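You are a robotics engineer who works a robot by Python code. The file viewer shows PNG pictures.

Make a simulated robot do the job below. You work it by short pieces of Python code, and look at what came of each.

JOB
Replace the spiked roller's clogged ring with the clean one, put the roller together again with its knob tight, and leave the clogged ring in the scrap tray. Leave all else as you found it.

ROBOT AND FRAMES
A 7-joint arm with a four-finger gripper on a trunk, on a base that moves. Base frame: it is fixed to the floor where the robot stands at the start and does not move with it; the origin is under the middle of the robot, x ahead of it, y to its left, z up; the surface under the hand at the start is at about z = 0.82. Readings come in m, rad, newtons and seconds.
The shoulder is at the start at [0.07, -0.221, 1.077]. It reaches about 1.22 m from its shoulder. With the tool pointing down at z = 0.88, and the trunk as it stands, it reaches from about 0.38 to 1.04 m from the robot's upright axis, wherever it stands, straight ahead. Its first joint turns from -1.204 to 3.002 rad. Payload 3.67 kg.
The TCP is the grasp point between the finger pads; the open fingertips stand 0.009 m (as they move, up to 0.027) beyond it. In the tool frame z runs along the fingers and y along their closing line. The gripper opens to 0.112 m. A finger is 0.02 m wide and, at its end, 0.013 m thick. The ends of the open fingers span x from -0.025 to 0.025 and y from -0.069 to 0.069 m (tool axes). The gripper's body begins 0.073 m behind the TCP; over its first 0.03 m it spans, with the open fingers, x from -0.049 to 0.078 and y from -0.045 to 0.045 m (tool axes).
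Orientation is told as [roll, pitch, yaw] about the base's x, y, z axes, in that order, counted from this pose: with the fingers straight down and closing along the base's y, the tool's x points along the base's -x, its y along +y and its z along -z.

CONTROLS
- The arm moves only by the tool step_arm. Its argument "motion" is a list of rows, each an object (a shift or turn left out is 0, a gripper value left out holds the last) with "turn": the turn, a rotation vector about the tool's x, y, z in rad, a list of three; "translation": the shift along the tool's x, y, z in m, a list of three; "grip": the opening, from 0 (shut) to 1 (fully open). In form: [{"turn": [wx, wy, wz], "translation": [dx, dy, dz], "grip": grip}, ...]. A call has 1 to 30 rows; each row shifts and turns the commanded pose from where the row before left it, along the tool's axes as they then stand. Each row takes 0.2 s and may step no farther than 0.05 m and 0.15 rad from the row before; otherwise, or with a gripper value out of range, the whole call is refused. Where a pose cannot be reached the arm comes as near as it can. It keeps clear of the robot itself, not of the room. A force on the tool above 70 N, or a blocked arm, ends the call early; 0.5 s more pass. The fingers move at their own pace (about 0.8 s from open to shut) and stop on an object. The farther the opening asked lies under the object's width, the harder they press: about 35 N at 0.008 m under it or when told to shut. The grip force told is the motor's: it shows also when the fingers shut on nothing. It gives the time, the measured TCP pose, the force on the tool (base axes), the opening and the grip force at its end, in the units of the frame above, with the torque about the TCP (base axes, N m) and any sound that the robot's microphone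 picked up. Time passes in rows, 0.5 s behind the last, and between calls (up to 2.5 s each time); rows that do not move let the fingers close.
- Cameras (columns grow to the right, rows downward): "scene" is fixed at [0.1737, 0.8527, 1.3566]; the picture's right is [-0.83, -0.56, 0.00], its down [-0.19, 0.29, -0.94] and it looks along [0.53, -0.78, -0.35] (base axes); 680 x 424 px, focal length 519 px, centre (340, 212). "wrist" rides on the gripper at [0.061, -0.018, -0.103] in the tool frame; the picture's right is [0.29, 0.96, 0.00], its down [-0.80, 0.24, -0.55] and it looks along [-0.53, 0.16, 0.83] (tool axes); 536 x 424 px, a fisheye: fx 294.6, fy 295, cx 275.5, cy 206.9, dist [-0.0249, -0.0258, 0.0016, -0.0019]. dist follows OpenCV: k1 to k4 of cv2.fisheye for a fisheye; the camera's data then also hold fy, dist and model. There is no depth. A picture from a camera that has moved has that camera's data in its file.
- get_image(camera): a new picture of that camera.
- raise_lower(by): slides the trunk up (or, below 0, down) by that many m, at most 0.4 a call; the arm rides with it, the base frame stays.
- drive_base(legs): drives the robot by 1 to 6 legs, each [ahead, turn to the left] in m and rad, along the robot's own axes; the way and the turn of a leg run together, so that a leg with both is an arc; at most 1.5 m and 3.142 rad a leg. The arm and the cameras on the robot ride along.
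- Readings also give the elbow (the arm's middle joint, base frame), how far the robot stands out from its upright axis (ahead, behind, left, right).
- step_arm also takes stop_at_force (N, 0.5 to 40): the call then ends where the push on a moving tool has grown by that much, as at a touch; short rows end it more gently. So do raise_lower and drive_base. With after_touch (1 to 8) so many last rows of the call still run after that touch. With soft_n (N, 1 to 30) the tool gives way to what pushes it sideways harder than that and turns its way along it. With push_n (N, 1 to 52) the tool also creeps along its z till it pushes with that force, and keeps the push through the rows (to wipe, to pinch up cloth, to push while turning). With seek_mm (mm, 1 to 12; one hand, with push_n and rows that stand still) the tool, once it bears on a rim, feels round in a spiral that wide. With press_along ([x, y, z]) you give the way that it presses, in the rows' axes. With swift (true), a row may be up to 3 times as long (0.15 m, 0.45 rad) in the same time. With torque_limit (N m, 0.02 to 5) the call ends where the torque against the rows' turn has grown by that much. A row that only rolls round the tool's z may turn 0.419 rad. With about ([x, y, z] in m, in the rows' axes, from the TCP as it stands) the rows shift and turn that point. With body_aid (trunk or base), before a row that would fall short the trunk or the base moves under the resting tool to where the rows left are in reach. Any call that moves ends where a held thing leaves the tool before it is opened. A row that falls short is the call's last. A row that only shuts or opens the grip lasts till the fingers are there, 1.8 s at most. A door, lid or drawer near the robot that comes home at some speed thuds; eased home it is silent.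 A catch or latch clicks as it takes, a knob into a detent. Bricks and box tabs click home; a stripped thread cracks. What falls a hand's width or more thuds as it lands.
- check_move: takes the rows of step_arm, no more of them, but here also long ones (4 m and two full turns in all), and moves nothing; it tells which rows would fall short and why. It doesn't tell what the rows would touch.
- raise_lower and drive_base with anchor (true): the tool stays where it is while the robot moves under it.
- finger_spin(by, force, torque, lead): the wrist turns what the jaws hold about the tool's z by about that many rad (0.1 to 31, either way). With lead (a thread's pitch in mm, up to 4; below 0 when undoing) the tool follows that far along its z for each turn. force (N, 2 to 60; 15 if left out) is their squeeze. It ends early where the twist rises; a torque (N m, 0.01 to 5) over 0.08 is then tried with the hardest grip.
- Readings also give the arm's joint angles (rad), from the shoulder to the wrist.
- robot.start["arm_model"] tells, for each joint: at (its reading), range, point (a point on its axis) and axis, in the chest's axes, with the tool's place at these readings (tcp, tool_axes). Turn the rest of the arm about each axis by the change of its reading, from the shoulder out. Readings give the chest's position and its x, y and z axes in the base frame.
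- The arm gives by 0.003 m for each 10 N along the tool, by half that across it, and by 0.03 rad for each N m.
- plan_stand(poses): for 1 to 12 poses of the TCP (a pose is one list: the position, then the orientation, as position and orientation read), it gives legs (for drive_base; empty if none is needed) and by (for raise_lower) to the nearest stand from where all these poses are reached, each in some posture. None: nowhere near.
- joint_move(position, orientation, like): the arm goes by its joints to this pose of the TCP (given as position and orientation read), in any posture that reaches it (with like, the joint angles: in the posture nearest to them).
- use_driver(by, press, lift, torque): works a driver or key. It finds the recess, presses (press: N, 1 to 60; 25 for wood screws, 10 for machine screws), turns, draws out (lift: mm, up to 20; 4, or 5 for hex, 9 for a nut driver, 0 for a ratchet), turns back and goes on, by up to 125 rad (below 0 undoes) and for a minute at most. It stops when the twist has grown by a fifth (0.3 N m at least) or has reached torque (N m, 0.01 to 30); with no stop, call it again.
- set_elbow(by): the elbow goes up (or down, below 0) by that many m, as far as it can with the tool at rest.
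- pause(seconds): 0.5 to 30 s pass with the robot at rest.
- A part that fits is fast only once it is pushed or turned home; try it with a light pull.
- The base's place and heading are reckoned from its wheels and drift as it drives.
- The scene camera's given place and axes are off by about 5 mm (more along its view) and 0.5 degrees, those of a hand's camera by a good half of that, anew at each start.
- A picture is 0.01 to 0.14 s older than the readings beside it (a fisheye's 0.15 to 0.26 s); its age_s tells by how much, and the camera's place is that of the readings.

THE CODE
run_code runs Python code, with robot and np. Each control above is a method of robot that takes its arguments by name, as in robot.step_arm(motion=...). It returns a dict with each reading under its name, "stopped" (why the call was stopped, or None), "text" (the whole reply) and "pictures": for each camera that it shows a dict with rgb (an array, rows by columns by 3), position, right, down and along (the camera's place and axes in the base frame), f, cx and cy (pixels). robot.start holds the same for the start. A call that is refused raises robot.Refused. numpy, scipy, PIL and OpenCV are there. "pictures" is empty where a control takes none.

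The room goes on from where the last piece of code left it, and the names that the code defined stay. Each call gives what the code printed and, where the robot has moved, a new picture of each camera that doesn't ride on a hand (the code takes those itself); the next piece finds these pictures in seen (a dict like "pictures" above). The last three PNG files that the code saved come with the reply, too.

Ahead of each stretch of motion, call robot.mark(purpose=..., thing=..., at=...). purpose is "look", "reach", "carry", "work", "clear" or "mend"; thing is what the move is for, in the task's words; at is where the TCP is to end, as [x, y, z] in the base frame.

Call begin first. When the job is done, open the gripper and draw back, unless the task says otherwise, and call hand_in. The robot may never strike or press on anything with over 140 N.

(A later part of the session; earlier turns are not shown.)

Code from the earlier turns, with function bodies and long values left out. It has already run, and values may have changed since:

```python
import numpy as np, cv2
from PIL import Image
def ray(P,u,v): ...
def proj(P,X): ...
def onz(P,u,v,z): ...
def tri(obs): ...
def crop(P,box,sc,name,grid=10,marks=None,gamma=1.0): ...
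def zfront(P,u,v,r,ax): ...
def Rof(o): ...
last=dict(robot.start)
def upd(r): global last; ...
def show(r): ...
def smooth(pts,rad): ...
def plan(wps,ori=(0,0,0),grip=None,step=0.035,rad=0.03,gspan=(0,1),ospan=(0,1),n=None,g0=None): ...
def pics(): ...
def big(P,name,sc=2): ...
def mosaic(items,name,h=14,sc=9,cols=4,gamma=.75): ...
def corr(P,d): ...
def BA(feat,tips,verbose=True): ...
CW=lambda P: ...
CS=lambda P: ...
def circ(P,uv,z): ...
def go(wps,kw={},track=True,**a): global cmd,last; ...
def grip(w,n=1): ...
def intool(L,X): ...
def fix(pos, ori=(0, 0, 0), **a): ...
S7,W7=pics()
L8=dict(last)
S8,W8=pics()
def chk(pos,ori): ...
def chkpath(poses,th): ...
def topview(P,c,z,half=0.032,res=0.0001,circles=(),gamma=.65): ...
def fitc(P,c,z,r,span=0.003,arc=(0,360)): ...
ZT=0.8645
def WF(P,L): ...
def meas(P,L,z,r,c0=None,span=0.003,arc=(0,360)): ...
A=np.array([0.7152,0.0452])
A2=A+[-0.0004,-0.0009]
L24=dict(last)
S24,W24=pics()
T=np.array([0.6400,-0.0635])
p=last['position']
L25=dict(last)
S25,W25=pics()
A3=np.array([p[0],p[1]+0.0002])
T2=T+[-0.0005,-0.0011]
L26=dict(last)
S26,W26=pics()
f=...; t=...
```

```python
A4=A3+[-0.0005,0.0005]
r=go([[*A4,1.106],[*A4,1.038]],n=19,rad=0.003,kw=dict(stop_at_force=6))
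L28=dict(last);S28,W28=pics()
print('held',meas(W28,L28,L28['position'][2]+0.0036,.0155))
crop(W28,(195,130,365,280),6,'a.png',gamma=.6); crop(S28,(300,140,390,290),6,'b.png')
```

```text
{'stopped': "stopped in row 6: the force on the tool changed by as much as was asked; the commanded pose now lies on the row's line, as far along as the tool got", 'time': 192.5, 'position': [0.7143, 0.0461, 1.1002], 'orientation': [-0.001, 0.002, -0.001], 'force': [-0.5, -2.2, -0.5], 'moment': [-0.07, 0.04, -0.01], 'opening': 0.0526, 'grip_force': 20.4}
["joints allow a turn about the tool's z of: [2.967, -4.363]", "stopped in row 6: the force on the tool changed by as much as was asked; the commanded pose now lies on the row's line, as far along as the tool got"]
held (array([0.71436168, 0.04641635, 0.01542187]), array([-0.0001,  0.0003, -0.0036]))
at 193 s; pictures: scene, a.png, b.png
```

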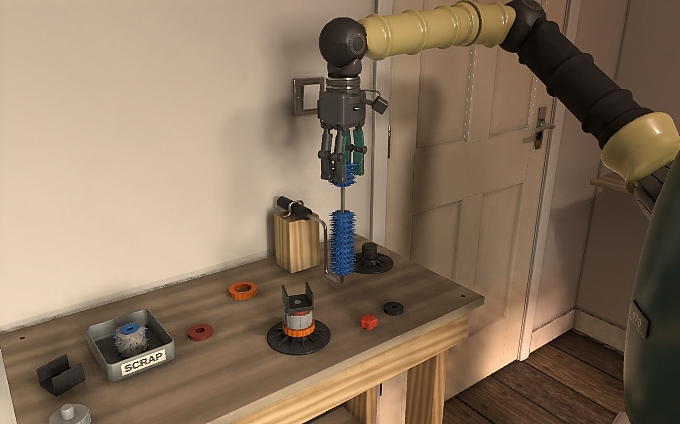

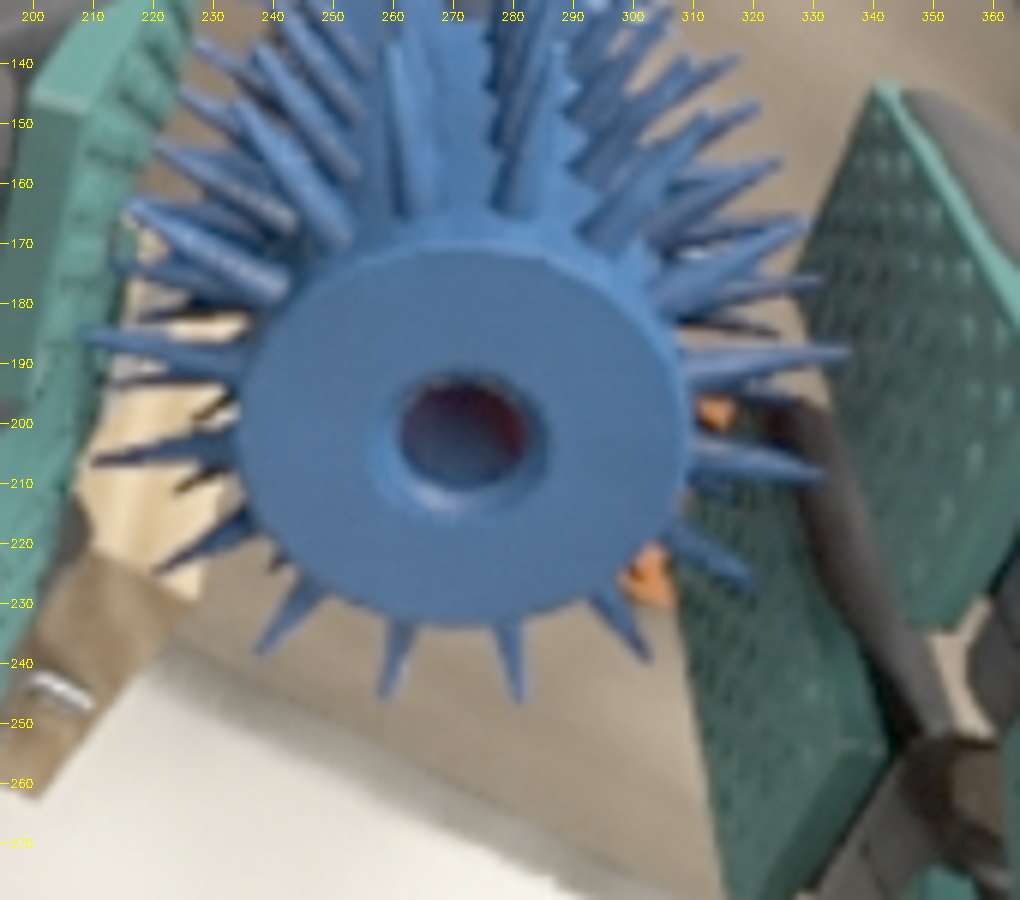

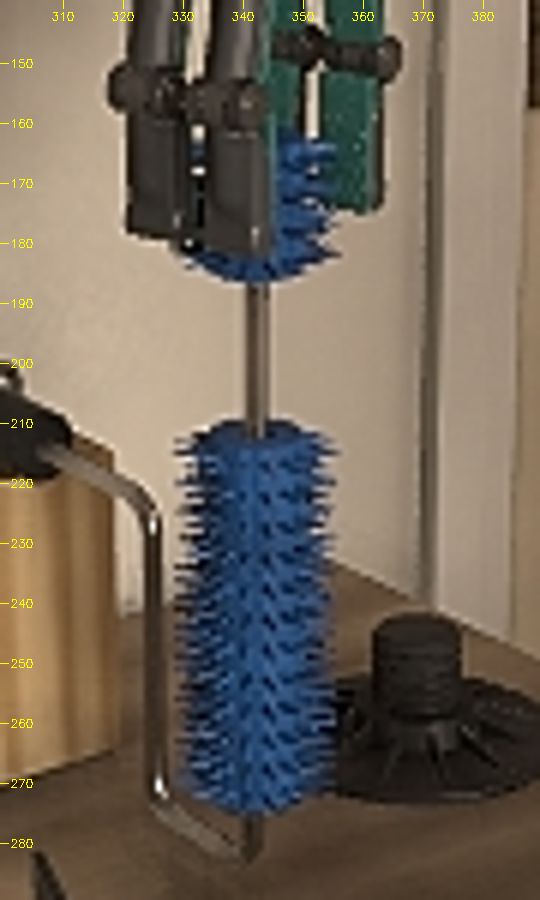

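```python
p=np.array(last['position']); A5=p[:2]+[0,-0.0008]
r=go([[*A5,1.096],[*A5,1.038]],ori=None,n=16,rad=0.002,kw=dict(stop_at_force=7))
L28=dict(last);S28,W28=pics()
print('held',meas(W28,L28,L28['position'][2]+0.0036,.0155))
crop(W28,(195,130,365,280),6,'a.png',gamma=.6); crop(S28,(300,140,390,290),6,'b.png')
```

```text
{'stopped': "stopped in row 15: the force on the tool changed by as much as was asked; the commanded pose now lies on the row's line, as far along as the tool got", 'time': 196.1, 'position': [0.7147, 0.0446, 1.0454], 'orientation': [0.001, 0.004, -0.001], 'force': [0.7, -1.7, -0.6], 'moment': [-0.02, 0.01, 0.02], 'opening': 0.0526, 'grip_force': 20.6}
["joints allow a turn about the tool's z of: [2.967, -4.363]", "stopped in row 15: the force on the tool changed by as much as was asked; the commanded pose now lies on the row's line, as far along as the tool got"]
held (array([0.714778  , 0.04490407, 0.01542175]), array([-0.0001,  0.0003, -0.0036]))
at 196 s; pictures: scene, a.png, b.png
```

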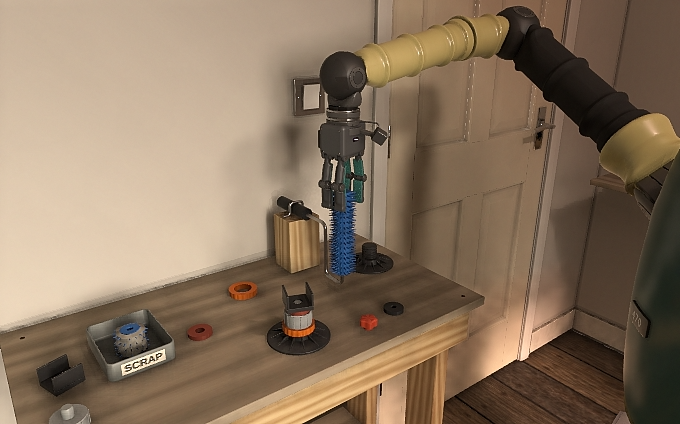

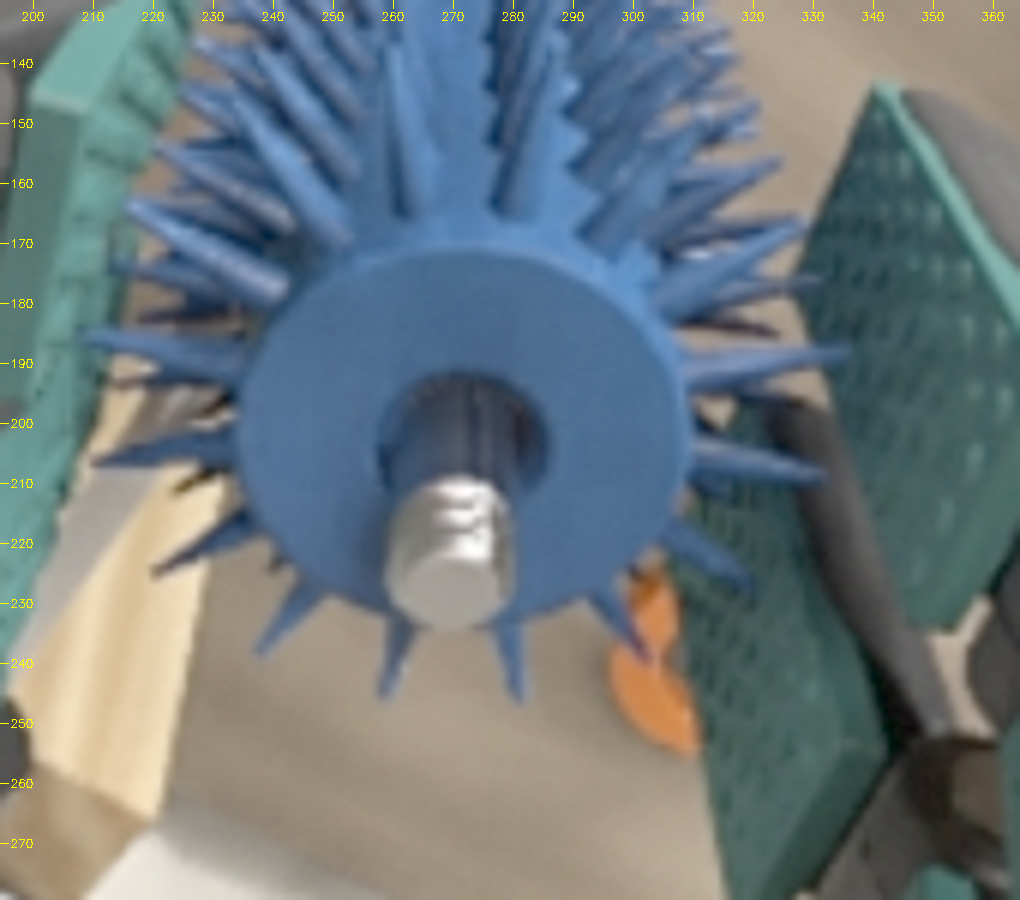

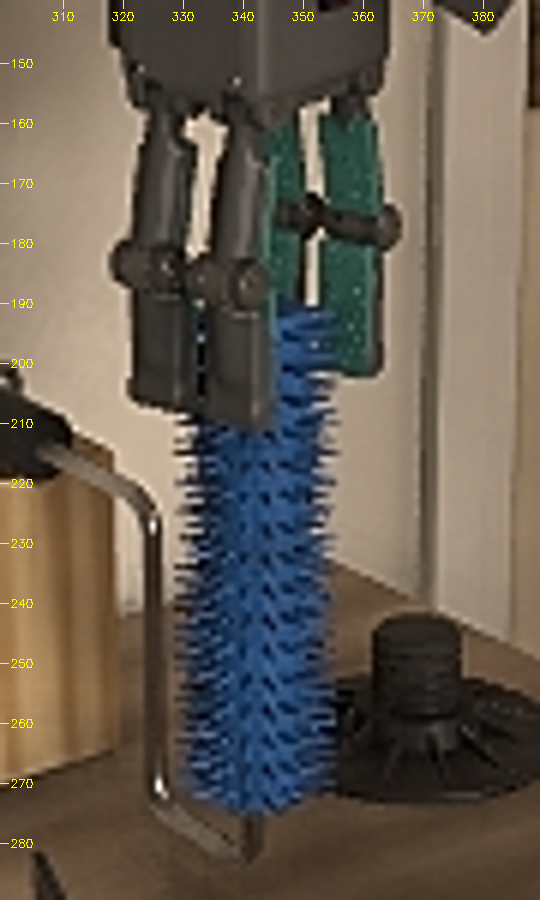

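```python
robot.mark(purpose='clear',thing="the top blue ring",at=[0.715,0.044,1.10])
grip(0.072)
L28b=dict(last);S28b,W28b=pics()
C=np.array([0.5925,0.0455]); p=np.array(last['position']); A6=p[:2].copy()
robot.mark(purpose='reach',thing="the end cap",at=[*C,0.848])
go([[p[0],p[1],1.115],[*C,1.115],[*C,0.885]],rad=[0.025,0.06],grip=0.054,gspan=(0.4,0.9))
L29=dict(last);S29,W29=pics()
ZC=0.8285
f,t=meas(W29,L29,ZC,.0198,span=.005);print(f,t)
Image.fromarray(topview(WF(W29,L29),f,ZC,half=.045,circles=[f])).save('a.png'); big(W29,'w.png')
```

```text
{'stopped': None, 'time': 196.7, 'position': [0.7139, 0.0441, 1.043], 'orientation': [0.001, 0.004, -0.001], 'force': [0.4, 0.3, 0.3], 'moment': [0.03, -0.01, -0.03], 'opening': 0.0715, 'grip_force': 0.0}
['mean force: [0.03, 0.07, -0.24]', "joints allow a turn about the tool's z of: [2.967, -4.363]"]
{'stopped': None, 'time': 200.2, 'position': [0.5919, 0.0477, 0.8856], 'orientation': [-0.002, -0.002, 0.006], 'force': [-0.1, 0.3, 0.5], 'moment': [-0.04, -0.01, -0.01], 'opening': 0.0546, 'grip_force': 0.0}
["joints allow a turn about the tool's z of: [2.967, -4.538]"]
[0.59306872 0.04375009 0.01993042] [-0.001  -0.0038  0.0571]
at 200 s; pictures: scene, a.png, w.png
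```

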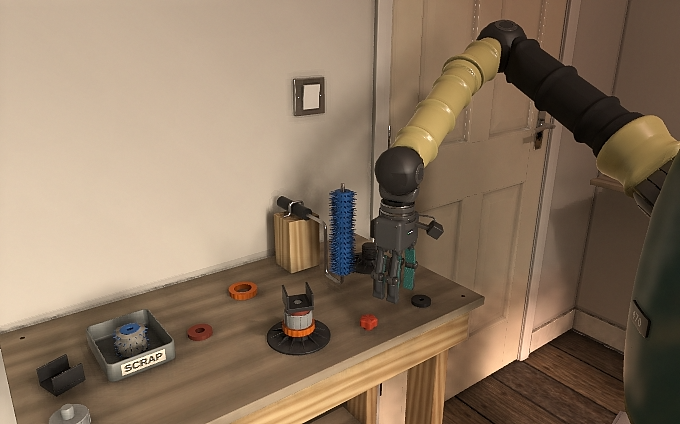

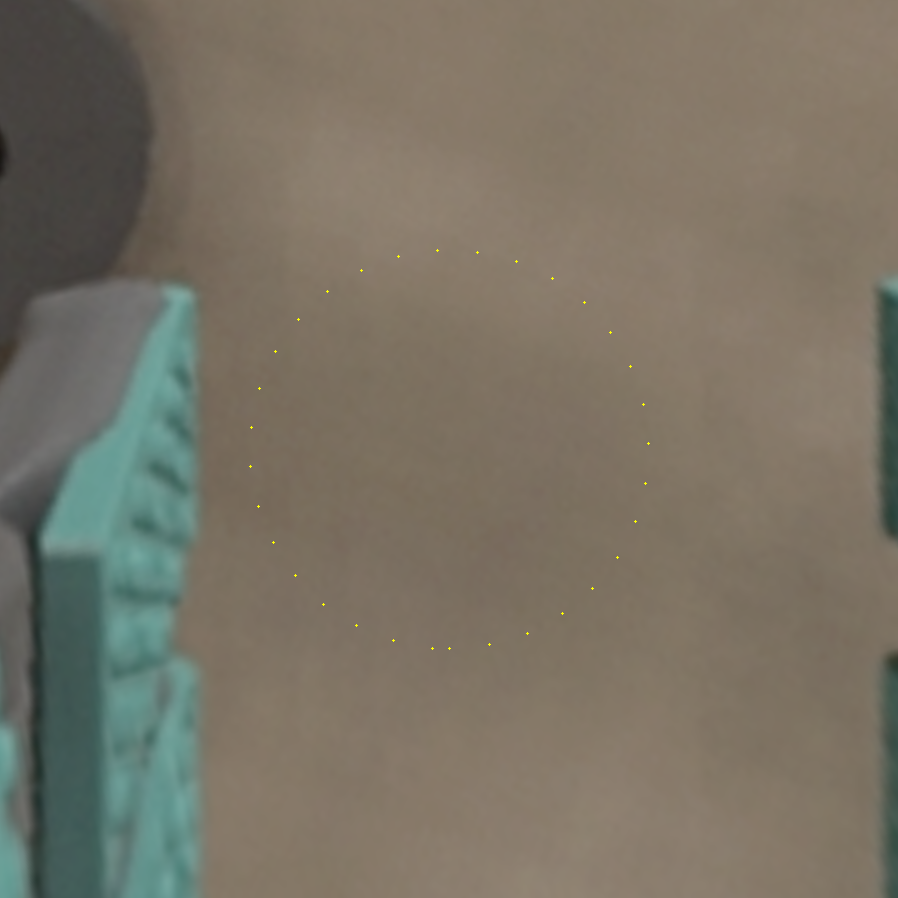

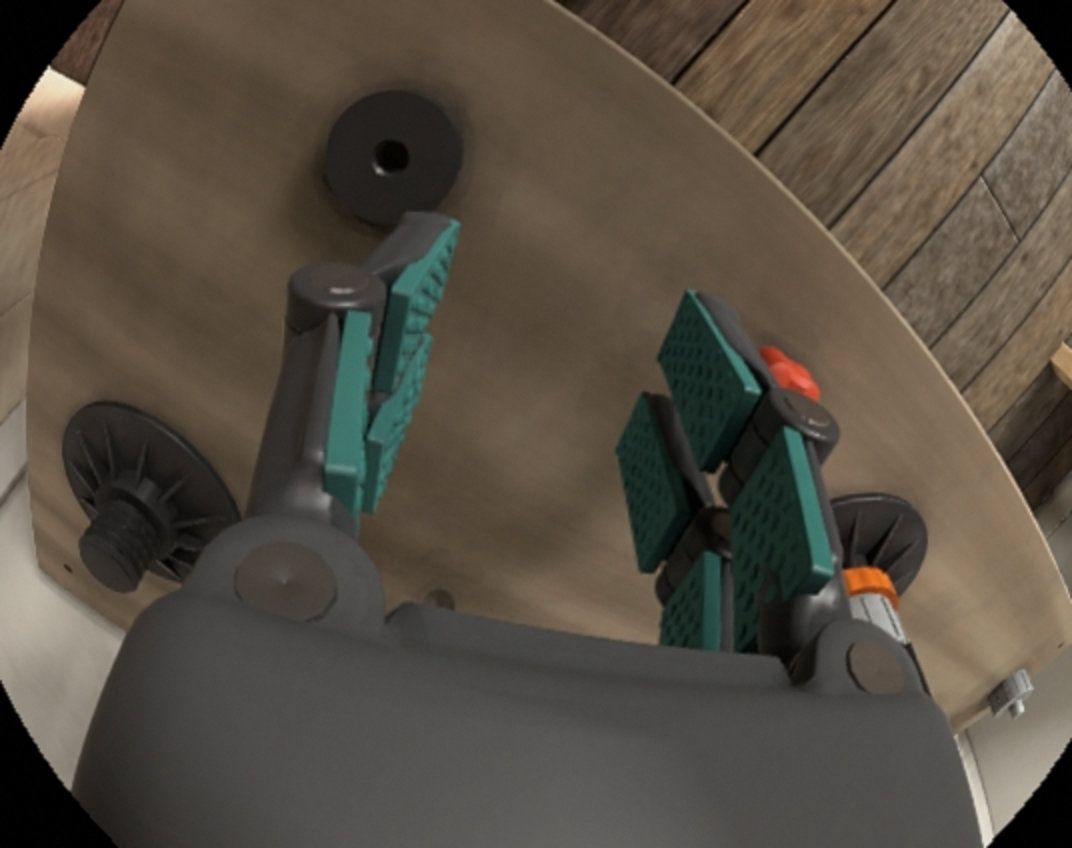

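```python
S30,W30=pics()
a=np.array(Image.fromarray(S28b['rgb']).crop((250,170,490,360)).resize((720,570),Image.BICUBIC)); b=np.array(Image.fromarray(S30['rgb']).crop((250,170,490,360)).resize((720,570),Image.BICUBIC))
Image.fromarray(np.hstack([a,b])).save('a.png')
d=np.abs(S28b['rgb'].astype(float)/S28b['rgb'][300:420,0:250].mean()-S30['rgb']/S30['rgb'][300:420,0:250].mean()).mean(2)
Image.fromarray(np.clip(d*600,0,255).astype(np.uint8)).resize((1360,848)).save('b.png')
for W in (W29,W30):
    c=onz(WF(W,L29),195.3,78.5,ZC); f,t=meas(W,L29,ZC,.0198,c0=c[:2]); print(c,f,t)
Image.fromarray(topview(WF(W30,L29),f,ZC,half=.035,circles=[f])).save('c.png')
```

```text
[ 0.5634953  -0.00559387  0.8285    ] [ 0.56354654 -0.00583325  0.01971323] [ 0.0288 -0.0532  0.0571]
[ 0.5634953  -0.00559387  0.8285    ] [ 0.56529625 -0.00486928  0.01931275] [ 0.027  -0.0523  0.0572]
at 201 s; pictures: a.png, b.png, c.png
```

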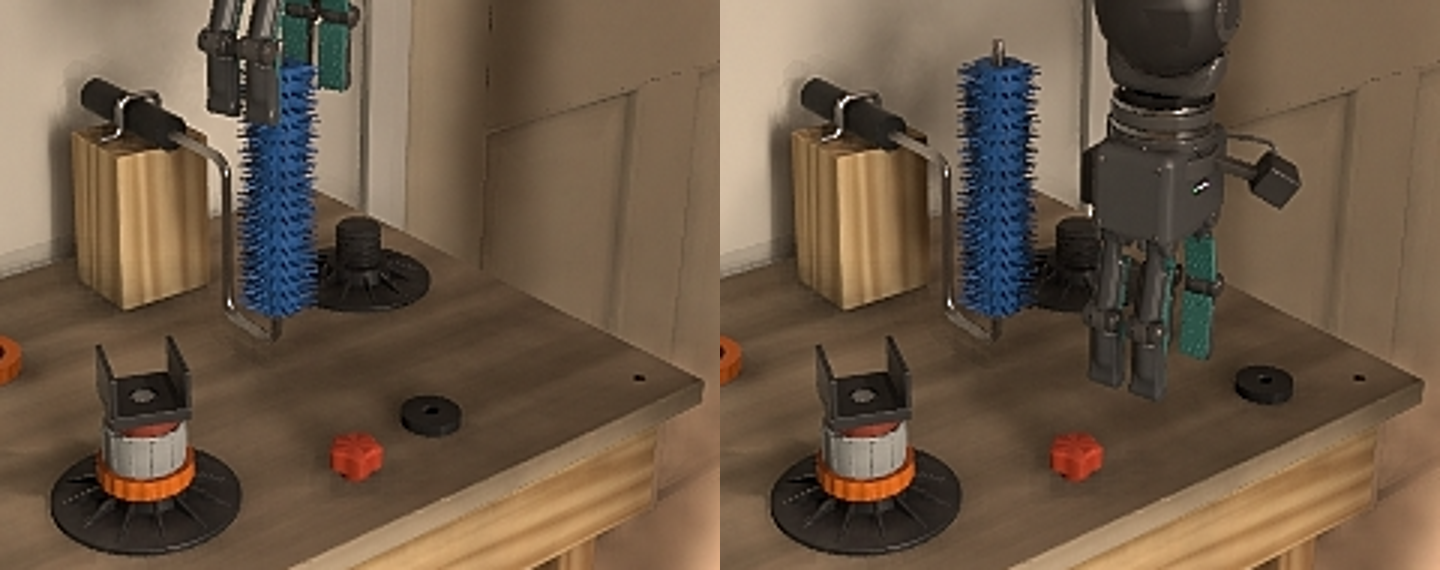

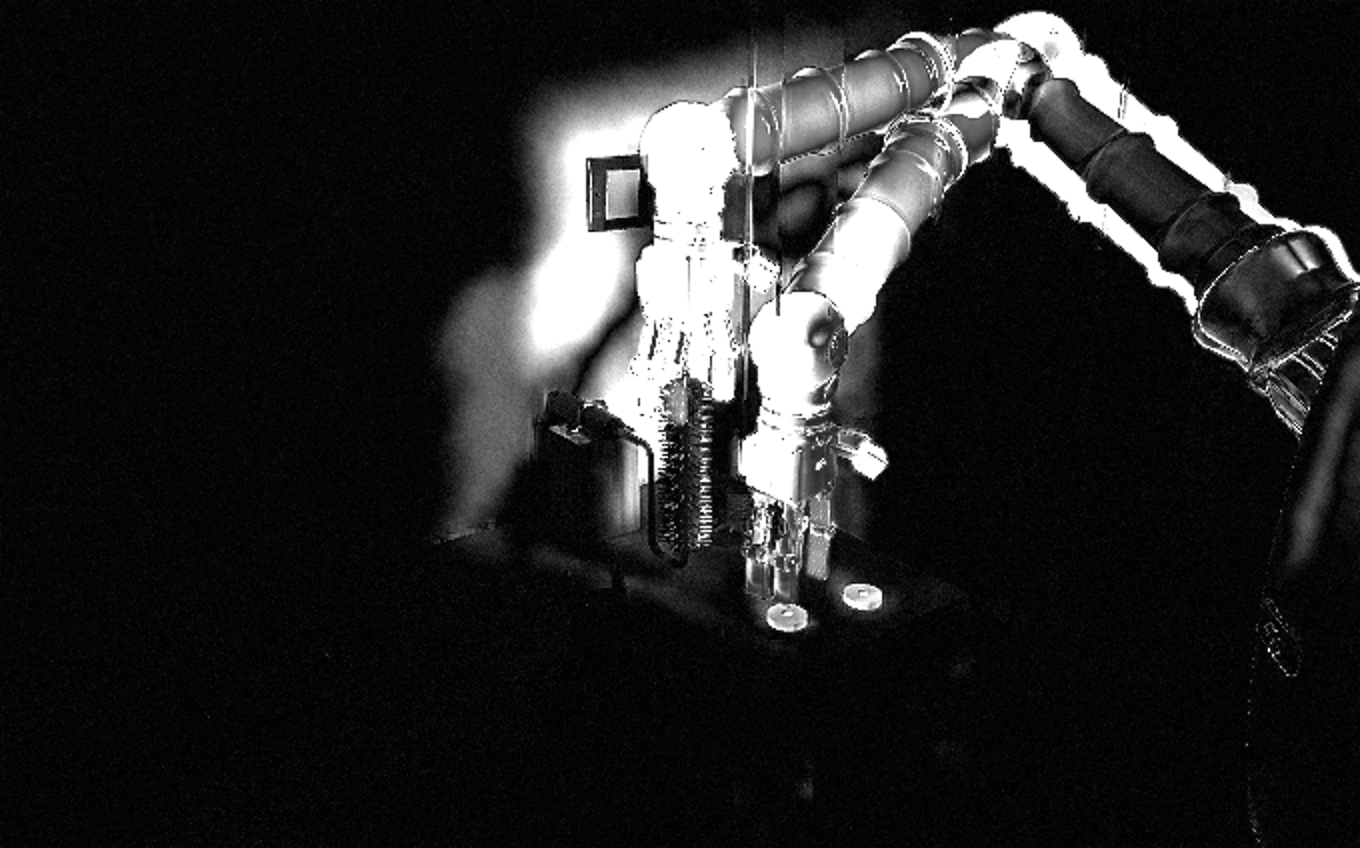

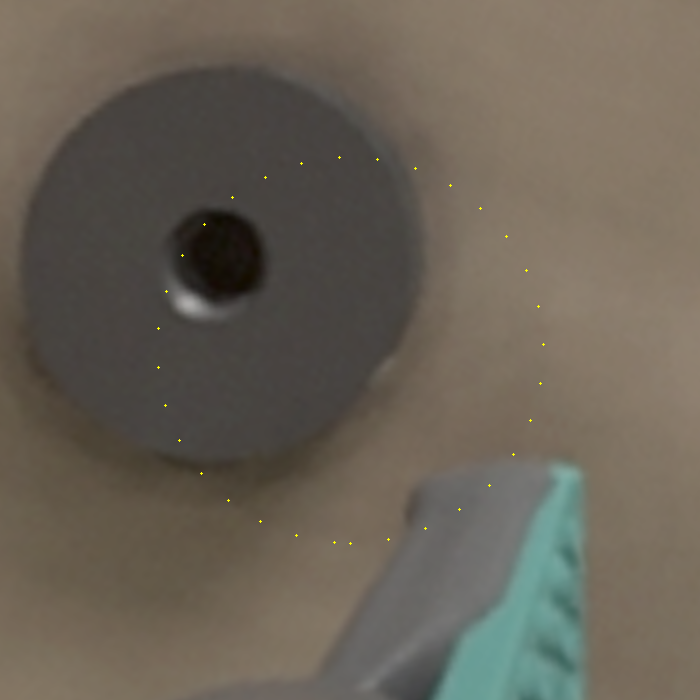

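```python
import time
for i in range(2):
    g=robot.get_image(camera='wrist'); W31=g['pictures']['wrist']
    f,t=meas(W31,L29,ZC,.0198,c0=[0.5567,-0.0183],span=.005); print(g.get('taken'),f,t); time.sleep(0.7)
Image.fromarray(topview(WF(W31,L29),f,ZC,half=.035,circles=[f])).save('c.png'); big(W31,'w.png')
```

```text
[ 0.55653017 -0.01819126  0.01968777] [ 0.0359 -0.0656  0.0572]
 [ 0.55653936 -0.01812382  0.01974087] [ 0.0359 -0.0655  0.0572]
at 201 s; pictures: c.png, w.png
```

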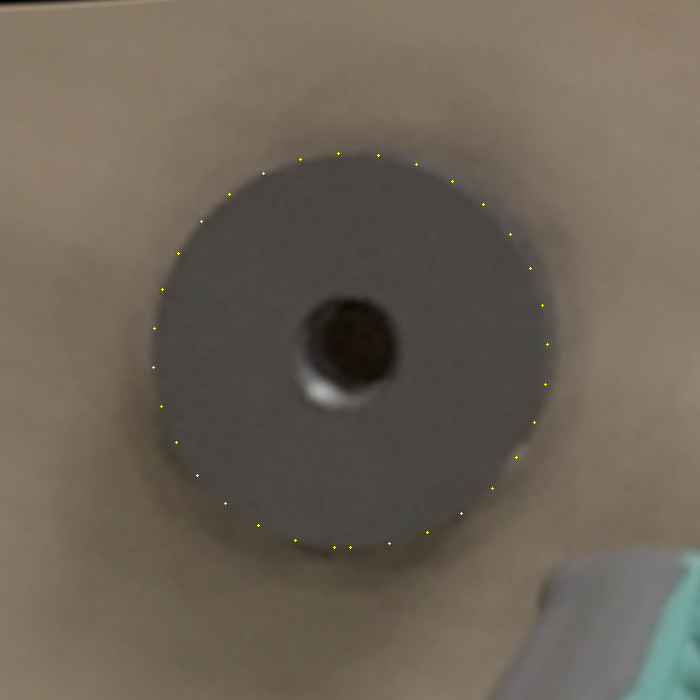

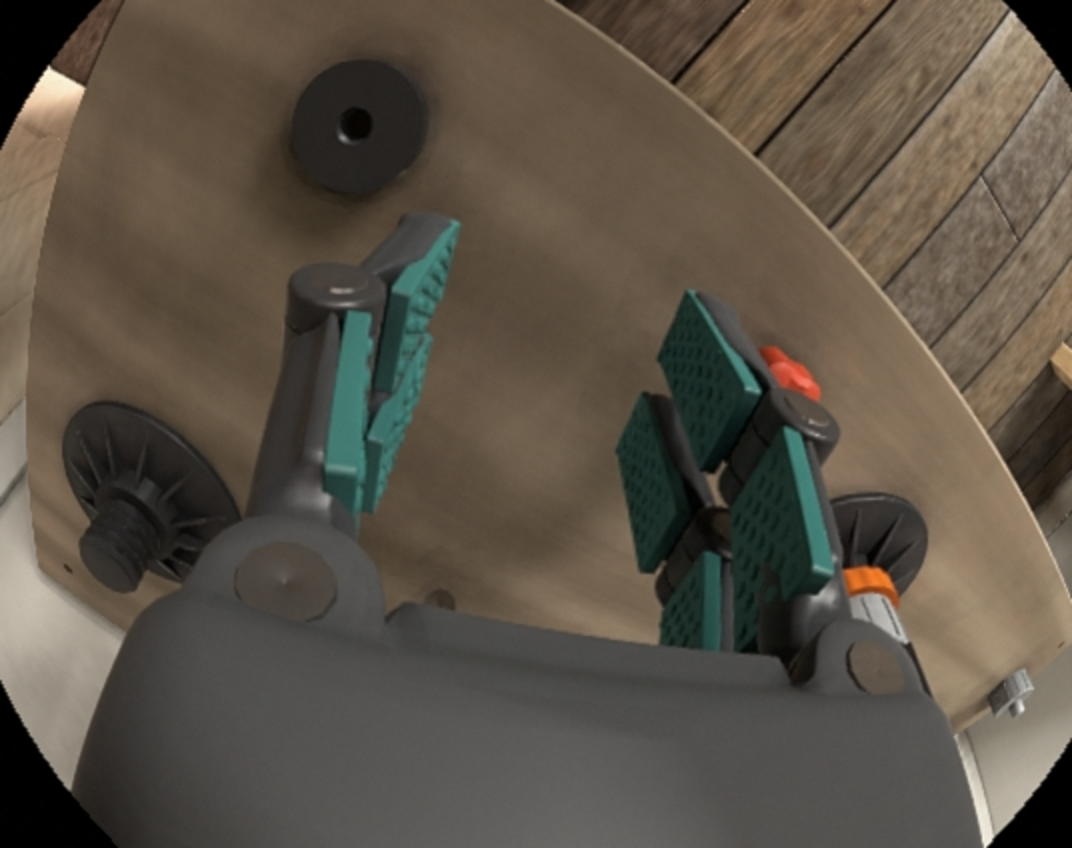

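```python
C2=np.array([0.5562,-0.0195])
robot.mark(purpose='reach',thing="the end cap, where it has slid to",at=[*C2,0.848])
go([[*C2,0.885],[*C2,0.866]],rad=0.018,step=0.02)
L32=dict(last);S32,W32=pics()
f,t=meas(W32,L32,ZC,.0198,span=.005);print(f,t)
Image.fromarray(topview(WF(W32,L32),f,ZC,half=.045,circles=[f])).save('a.png')
```

```text
{'stopped': None, 'time': 202.2, 'position': [0.5559, -0.0175, 0.8668], 'orientation': [-0.002, -0.003, 0.006], 'force': [-0.1, -0.5, 0.6], 'moment': [0.0, -0.01, -0.03], 'opening': 0.0546, 'grip_force': 0.0}
["joints allow a turn about the tool's z of: [1.396, -4.538]"]
[ 0.55845936 -0.02151406  0.01944985] [-0.0024 -0.004   0.0383]
at 202 s; pictures: scene, a.png
```

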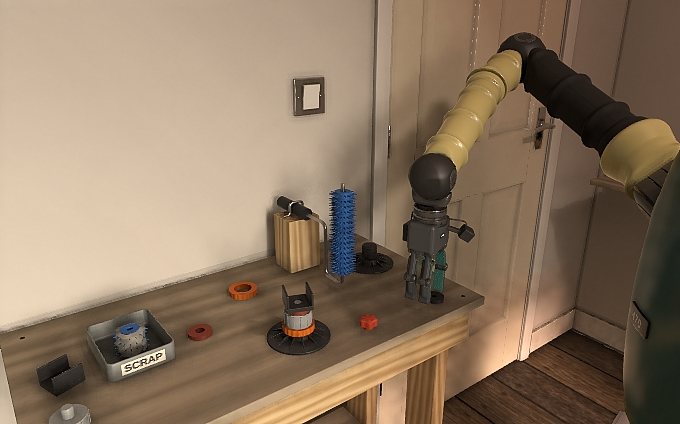

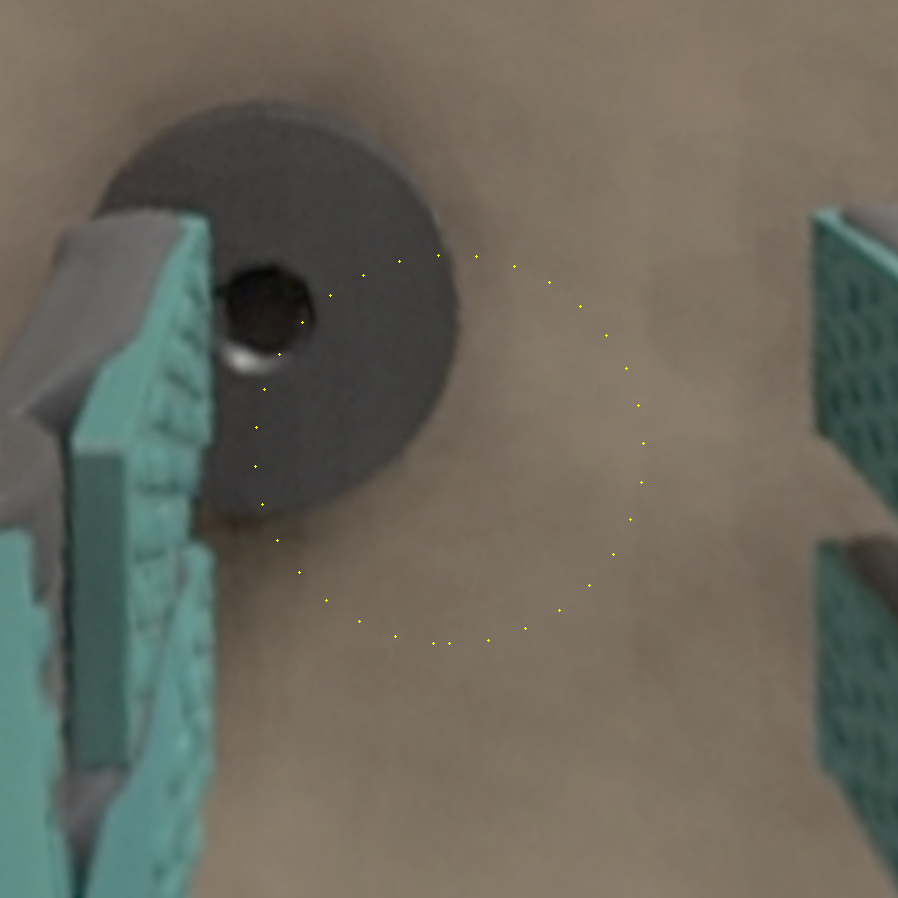

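```python
def capat(W,L,c0,span=.004):
    return meas(W,L,ZC,.0198,c0=c0,span=span,arc=(-20,200))
print('before',capat(W32,L32,[0.5453,-0.0403]))
g=robot.get_image(camera='wrist'); W33=g['pictures']['wrist']; print(g['text'],g['taken'],W33['age_s'],W32['age_s'])
f,t=capat(W33,L32,[0.5453,-0.0403],.008); print(f,t)
Image.fromarray(topview(WF(W33,L32),f,ZC,half=.045,circles=[f])).save('a.png'); big(W33,'w.png')
```

```text
before (array([ 0.54515395, -0.0404224 ,  0.01985823]), array([ 0.011 , -0.0228,  0.0383]))
taken  0.192 0.192
[ 0.54515134 -0.04040918  0.01985508] [ 0.011  -0.0228  0.0383]
at 202 s; pictures: a.png, w.png
```

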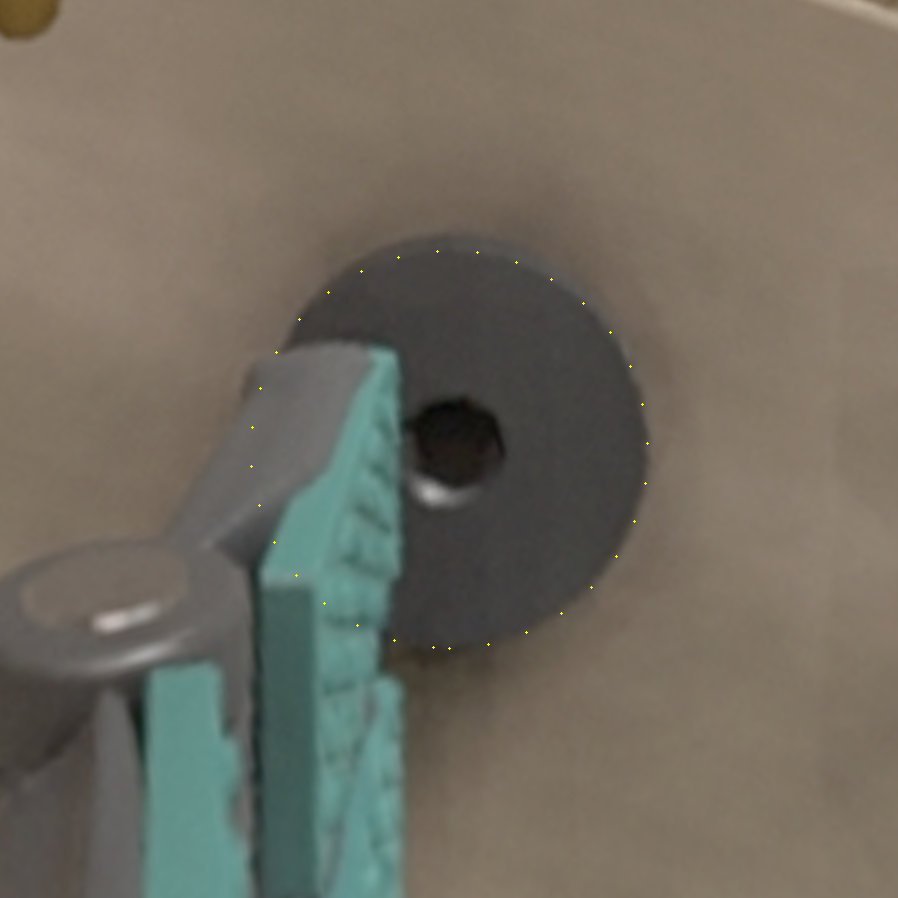

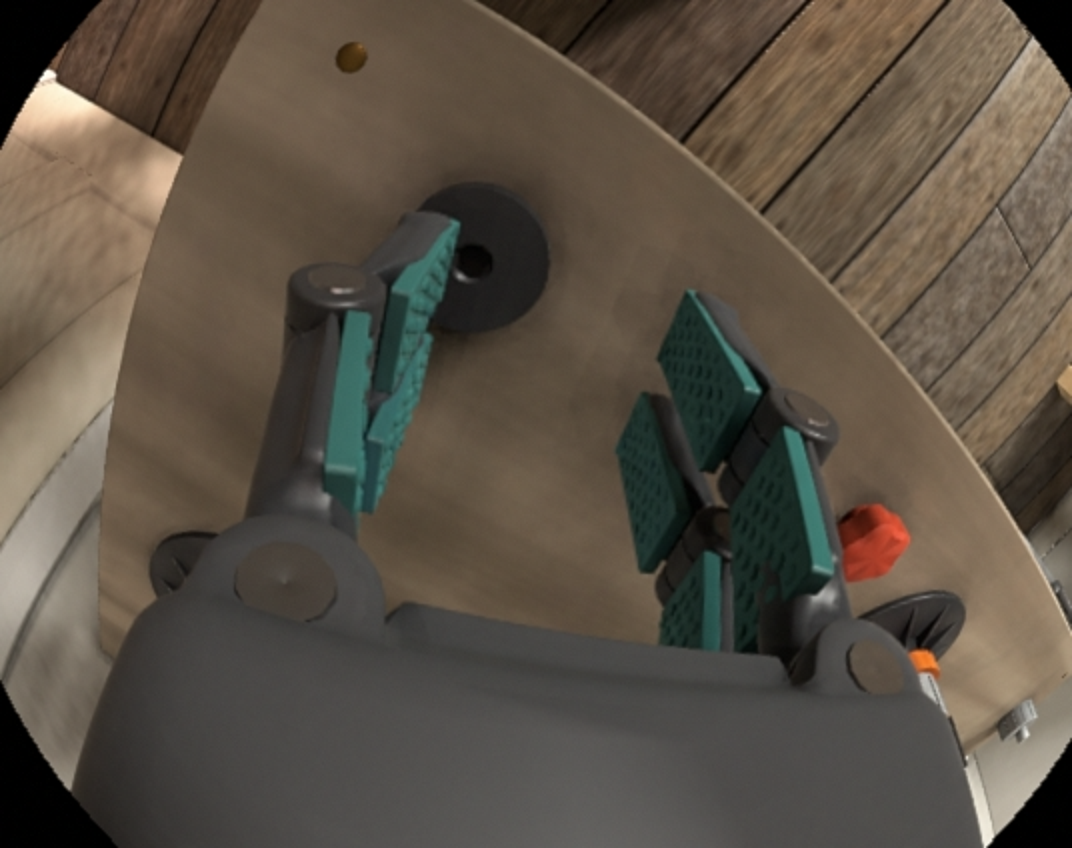

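```python
C3=C2+[-0.0112,-0.0230]
robot.mark(purpose='reach',thing="the end cap, where it has slid to",at=[0.545,-0.041,0.848])
go([[*C3,0.863]],step=0.014)
L34=dict(last);S34,W34=pics()
f,t=meas(W34,L34,ZC,.0198,span=.005);print(f,t)
Image.fromarray(topview(WF(W34,L34),f,ZC,half=.045,circles=[f])).save('a.png')
print('moved',np.linalg.norm(f[:2]-[0.5452,-0.0404]))
```

```text
{'stopped': None, 'time': 203.3, 'position': [0.5455, -0.0414, 0.8628], 'orientation': [-0.001, -0.002, 0.005], 'force': [-0.5, -0.1, -0.7], 'moment': [0.02, 0.01, 0.01], 'opening': 0.0546, 'grip_force': 0.1}
["joints allow a turn about the tool's z of: [1.396, -4.538]"]
[ 0.544132   -0.0421949   0.02088727] [ 0.0014 -0.0008  0.0343]
moved 0.0020886112469950535
at 203 s; pictures: scene, a.png
```

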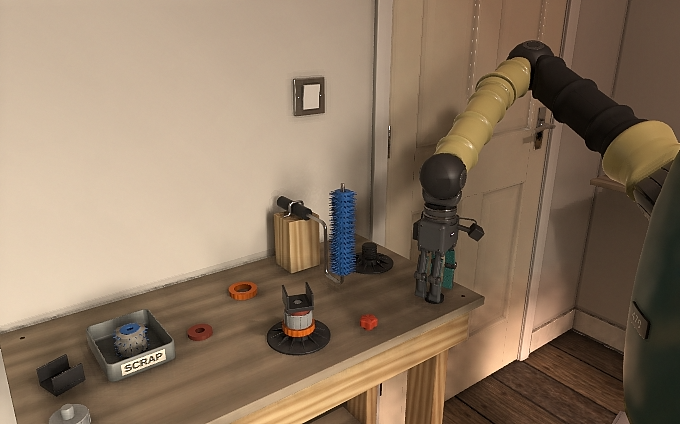

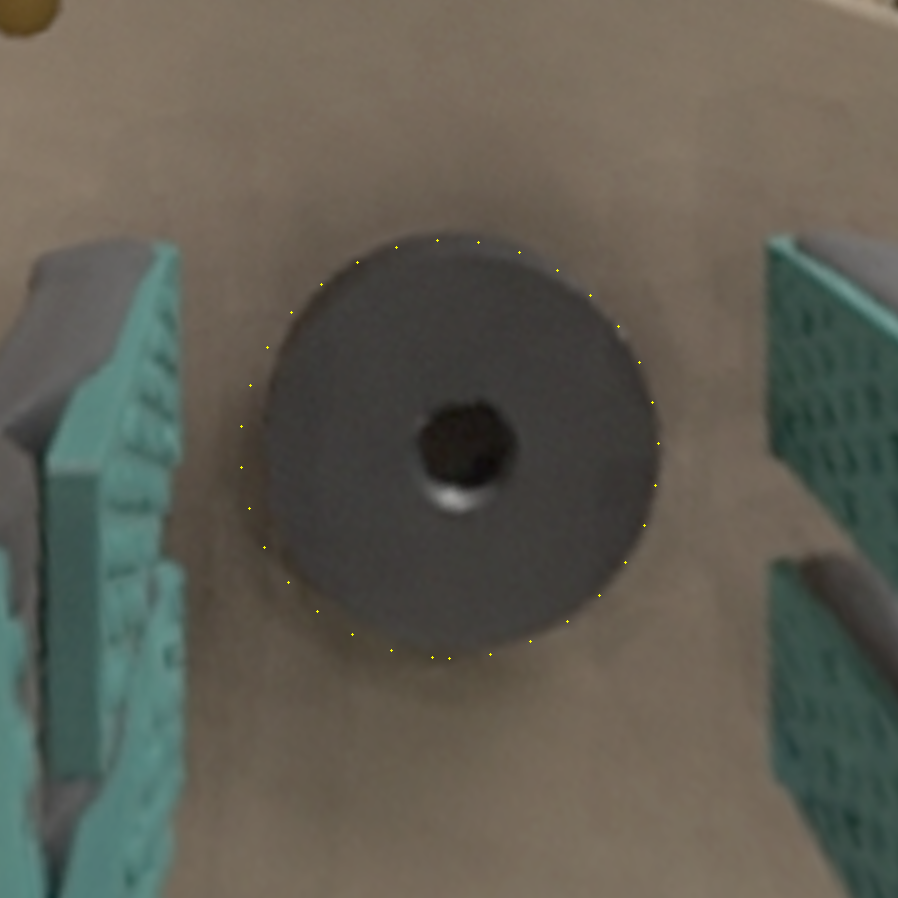

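```python
C4=C3+[-0.0013,0.0002]
go([[*C4,0.8482]],step=0.008,grip=0.048)
grip(0.033)
L35=dict(last);S35,W35=pics()
def capheld(W,L):
    z=L['position'][2]-0.0195; Q=WF(W,L)
    best=fitc(Q,L['position'][:2],z,0.0198,0.002,(0,360)); return best,intool(L,[best[0],best[1],z])
print(capheld(W35,L35),capheld(W8,L8))
crop(W35,(205,110,355,250),7,'a.png',gamma=.6)
```

```text
{'stopped': None, 'time': 204.4, 'position': [0.544, -0.0415, 0.8486], 'orientation': [0.001, -0.001, 0.005], 'force': [0.1, -0.1, 0.0], 'moment': [0.01, -0.02, -0.03], 'opening': 0.0487, 'grip_force': 0.0}
["joints allow a turn about the tool's z of: [1.396, -4.538]"]
{'stopped': None, 'time': 205.2, 'position': [0.543, -0.0407, 0.848], 'orientation': [0.001, -0.002, 0.005], 'force': [0.4, -0.5, 0.9], 'moment': [-0.03, -0.03, 0.01], 'opening': 0.0382, 'grip_force': 16.8}
['mean force: [-0.26, 0.14, 0.55]', "joints allow a turn about the tool's z of: [1.396, -4.538]"]
(array([ 0.54392814, -0.0403388 ,  0.01982118]), array([-0.0009,  0.0003,  0.0195])) (array([0.71420699, 0.05054687, 0.01971813]), array([-0.0011,  0.0003,  0.0195]))
at 205 s; pictures: scene, a.png
```

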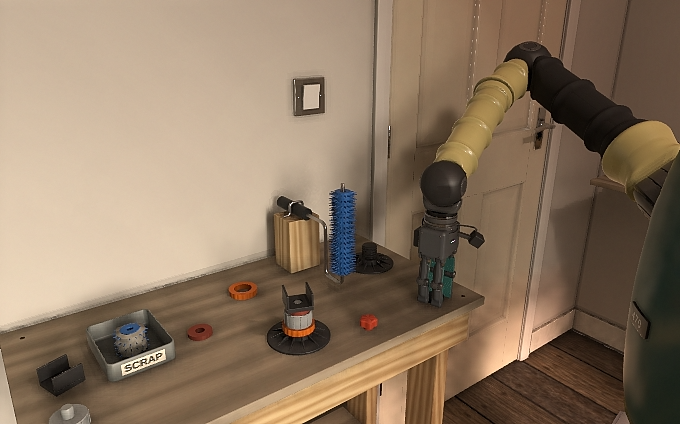

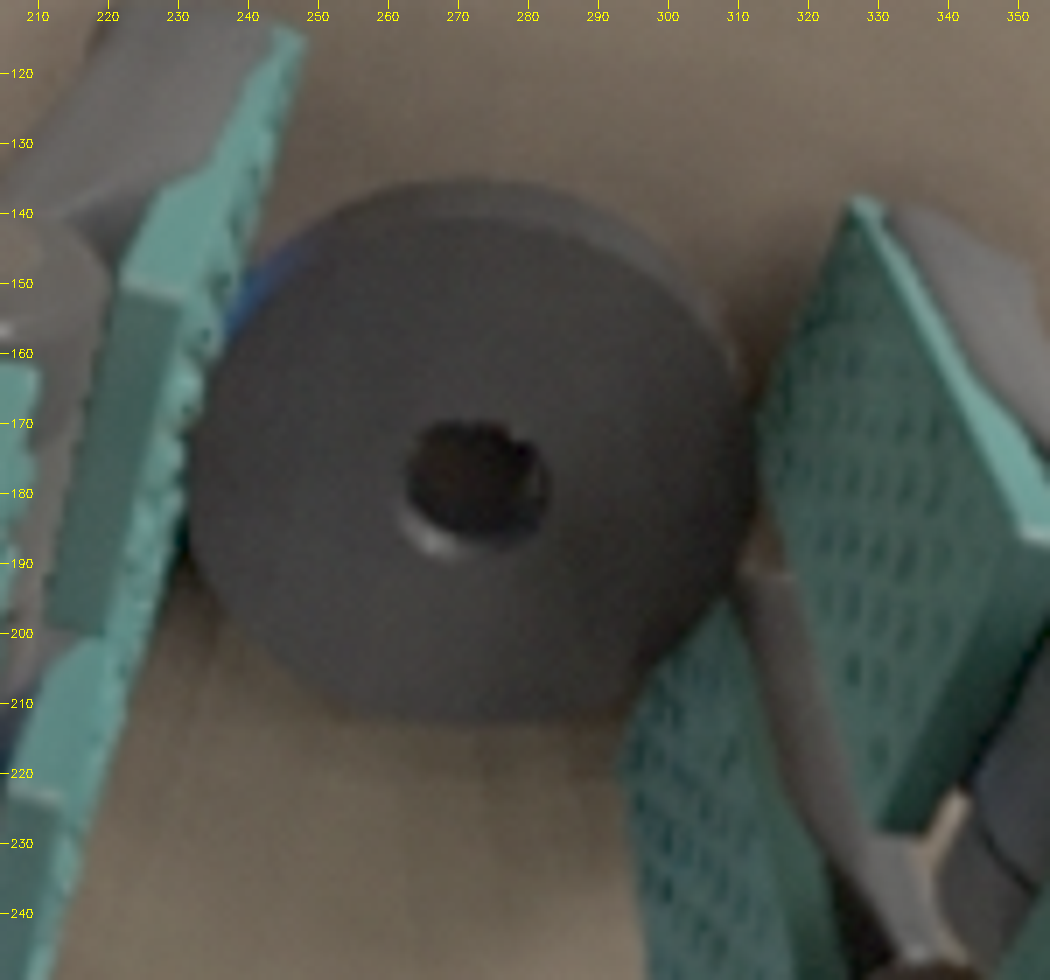

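```python
robot.mark(purpose='carry',thing="the end cap, onto the axle",at=[0.715,0.044,1.074])
A7=A6+[0.0002,-0.0003]
go([[*C4,1.112],[*A7,1.112],[*A7,1.098]],rad=[0.07,0.012])
L36=dict(last);S36,W36=pics()
print(capheld(W36,L36))
crop(W36,(205,100,355,240),7,'a.png',gamma=.6); crop(S36,(320,150,365,210),16,'b.png',grid=5); crop(S7,(320,150,365,210),16,'c.png',grid=5)
```

```text
{'stopped': None, 'time': 208.9, 'position': [0.7141, 0.0436, 1.0996], 'orientation': [0.001, -0.001, 0.005], 'force': [0.2, -0.2, -0.1], 'moment': [0.0, 0.01, 0.0], 'opening': 0.0382, 'grip_force': 17.0}
["joints allow a turn about the tool's z of: [2.967, -4.363]"]
(array([0.71485975, 0.04395021, 0.01957232]), array([-0.0007,  0.0003,  0.0195]))
at 209 s; pictures: scene, a.png, b.png, c.png
```

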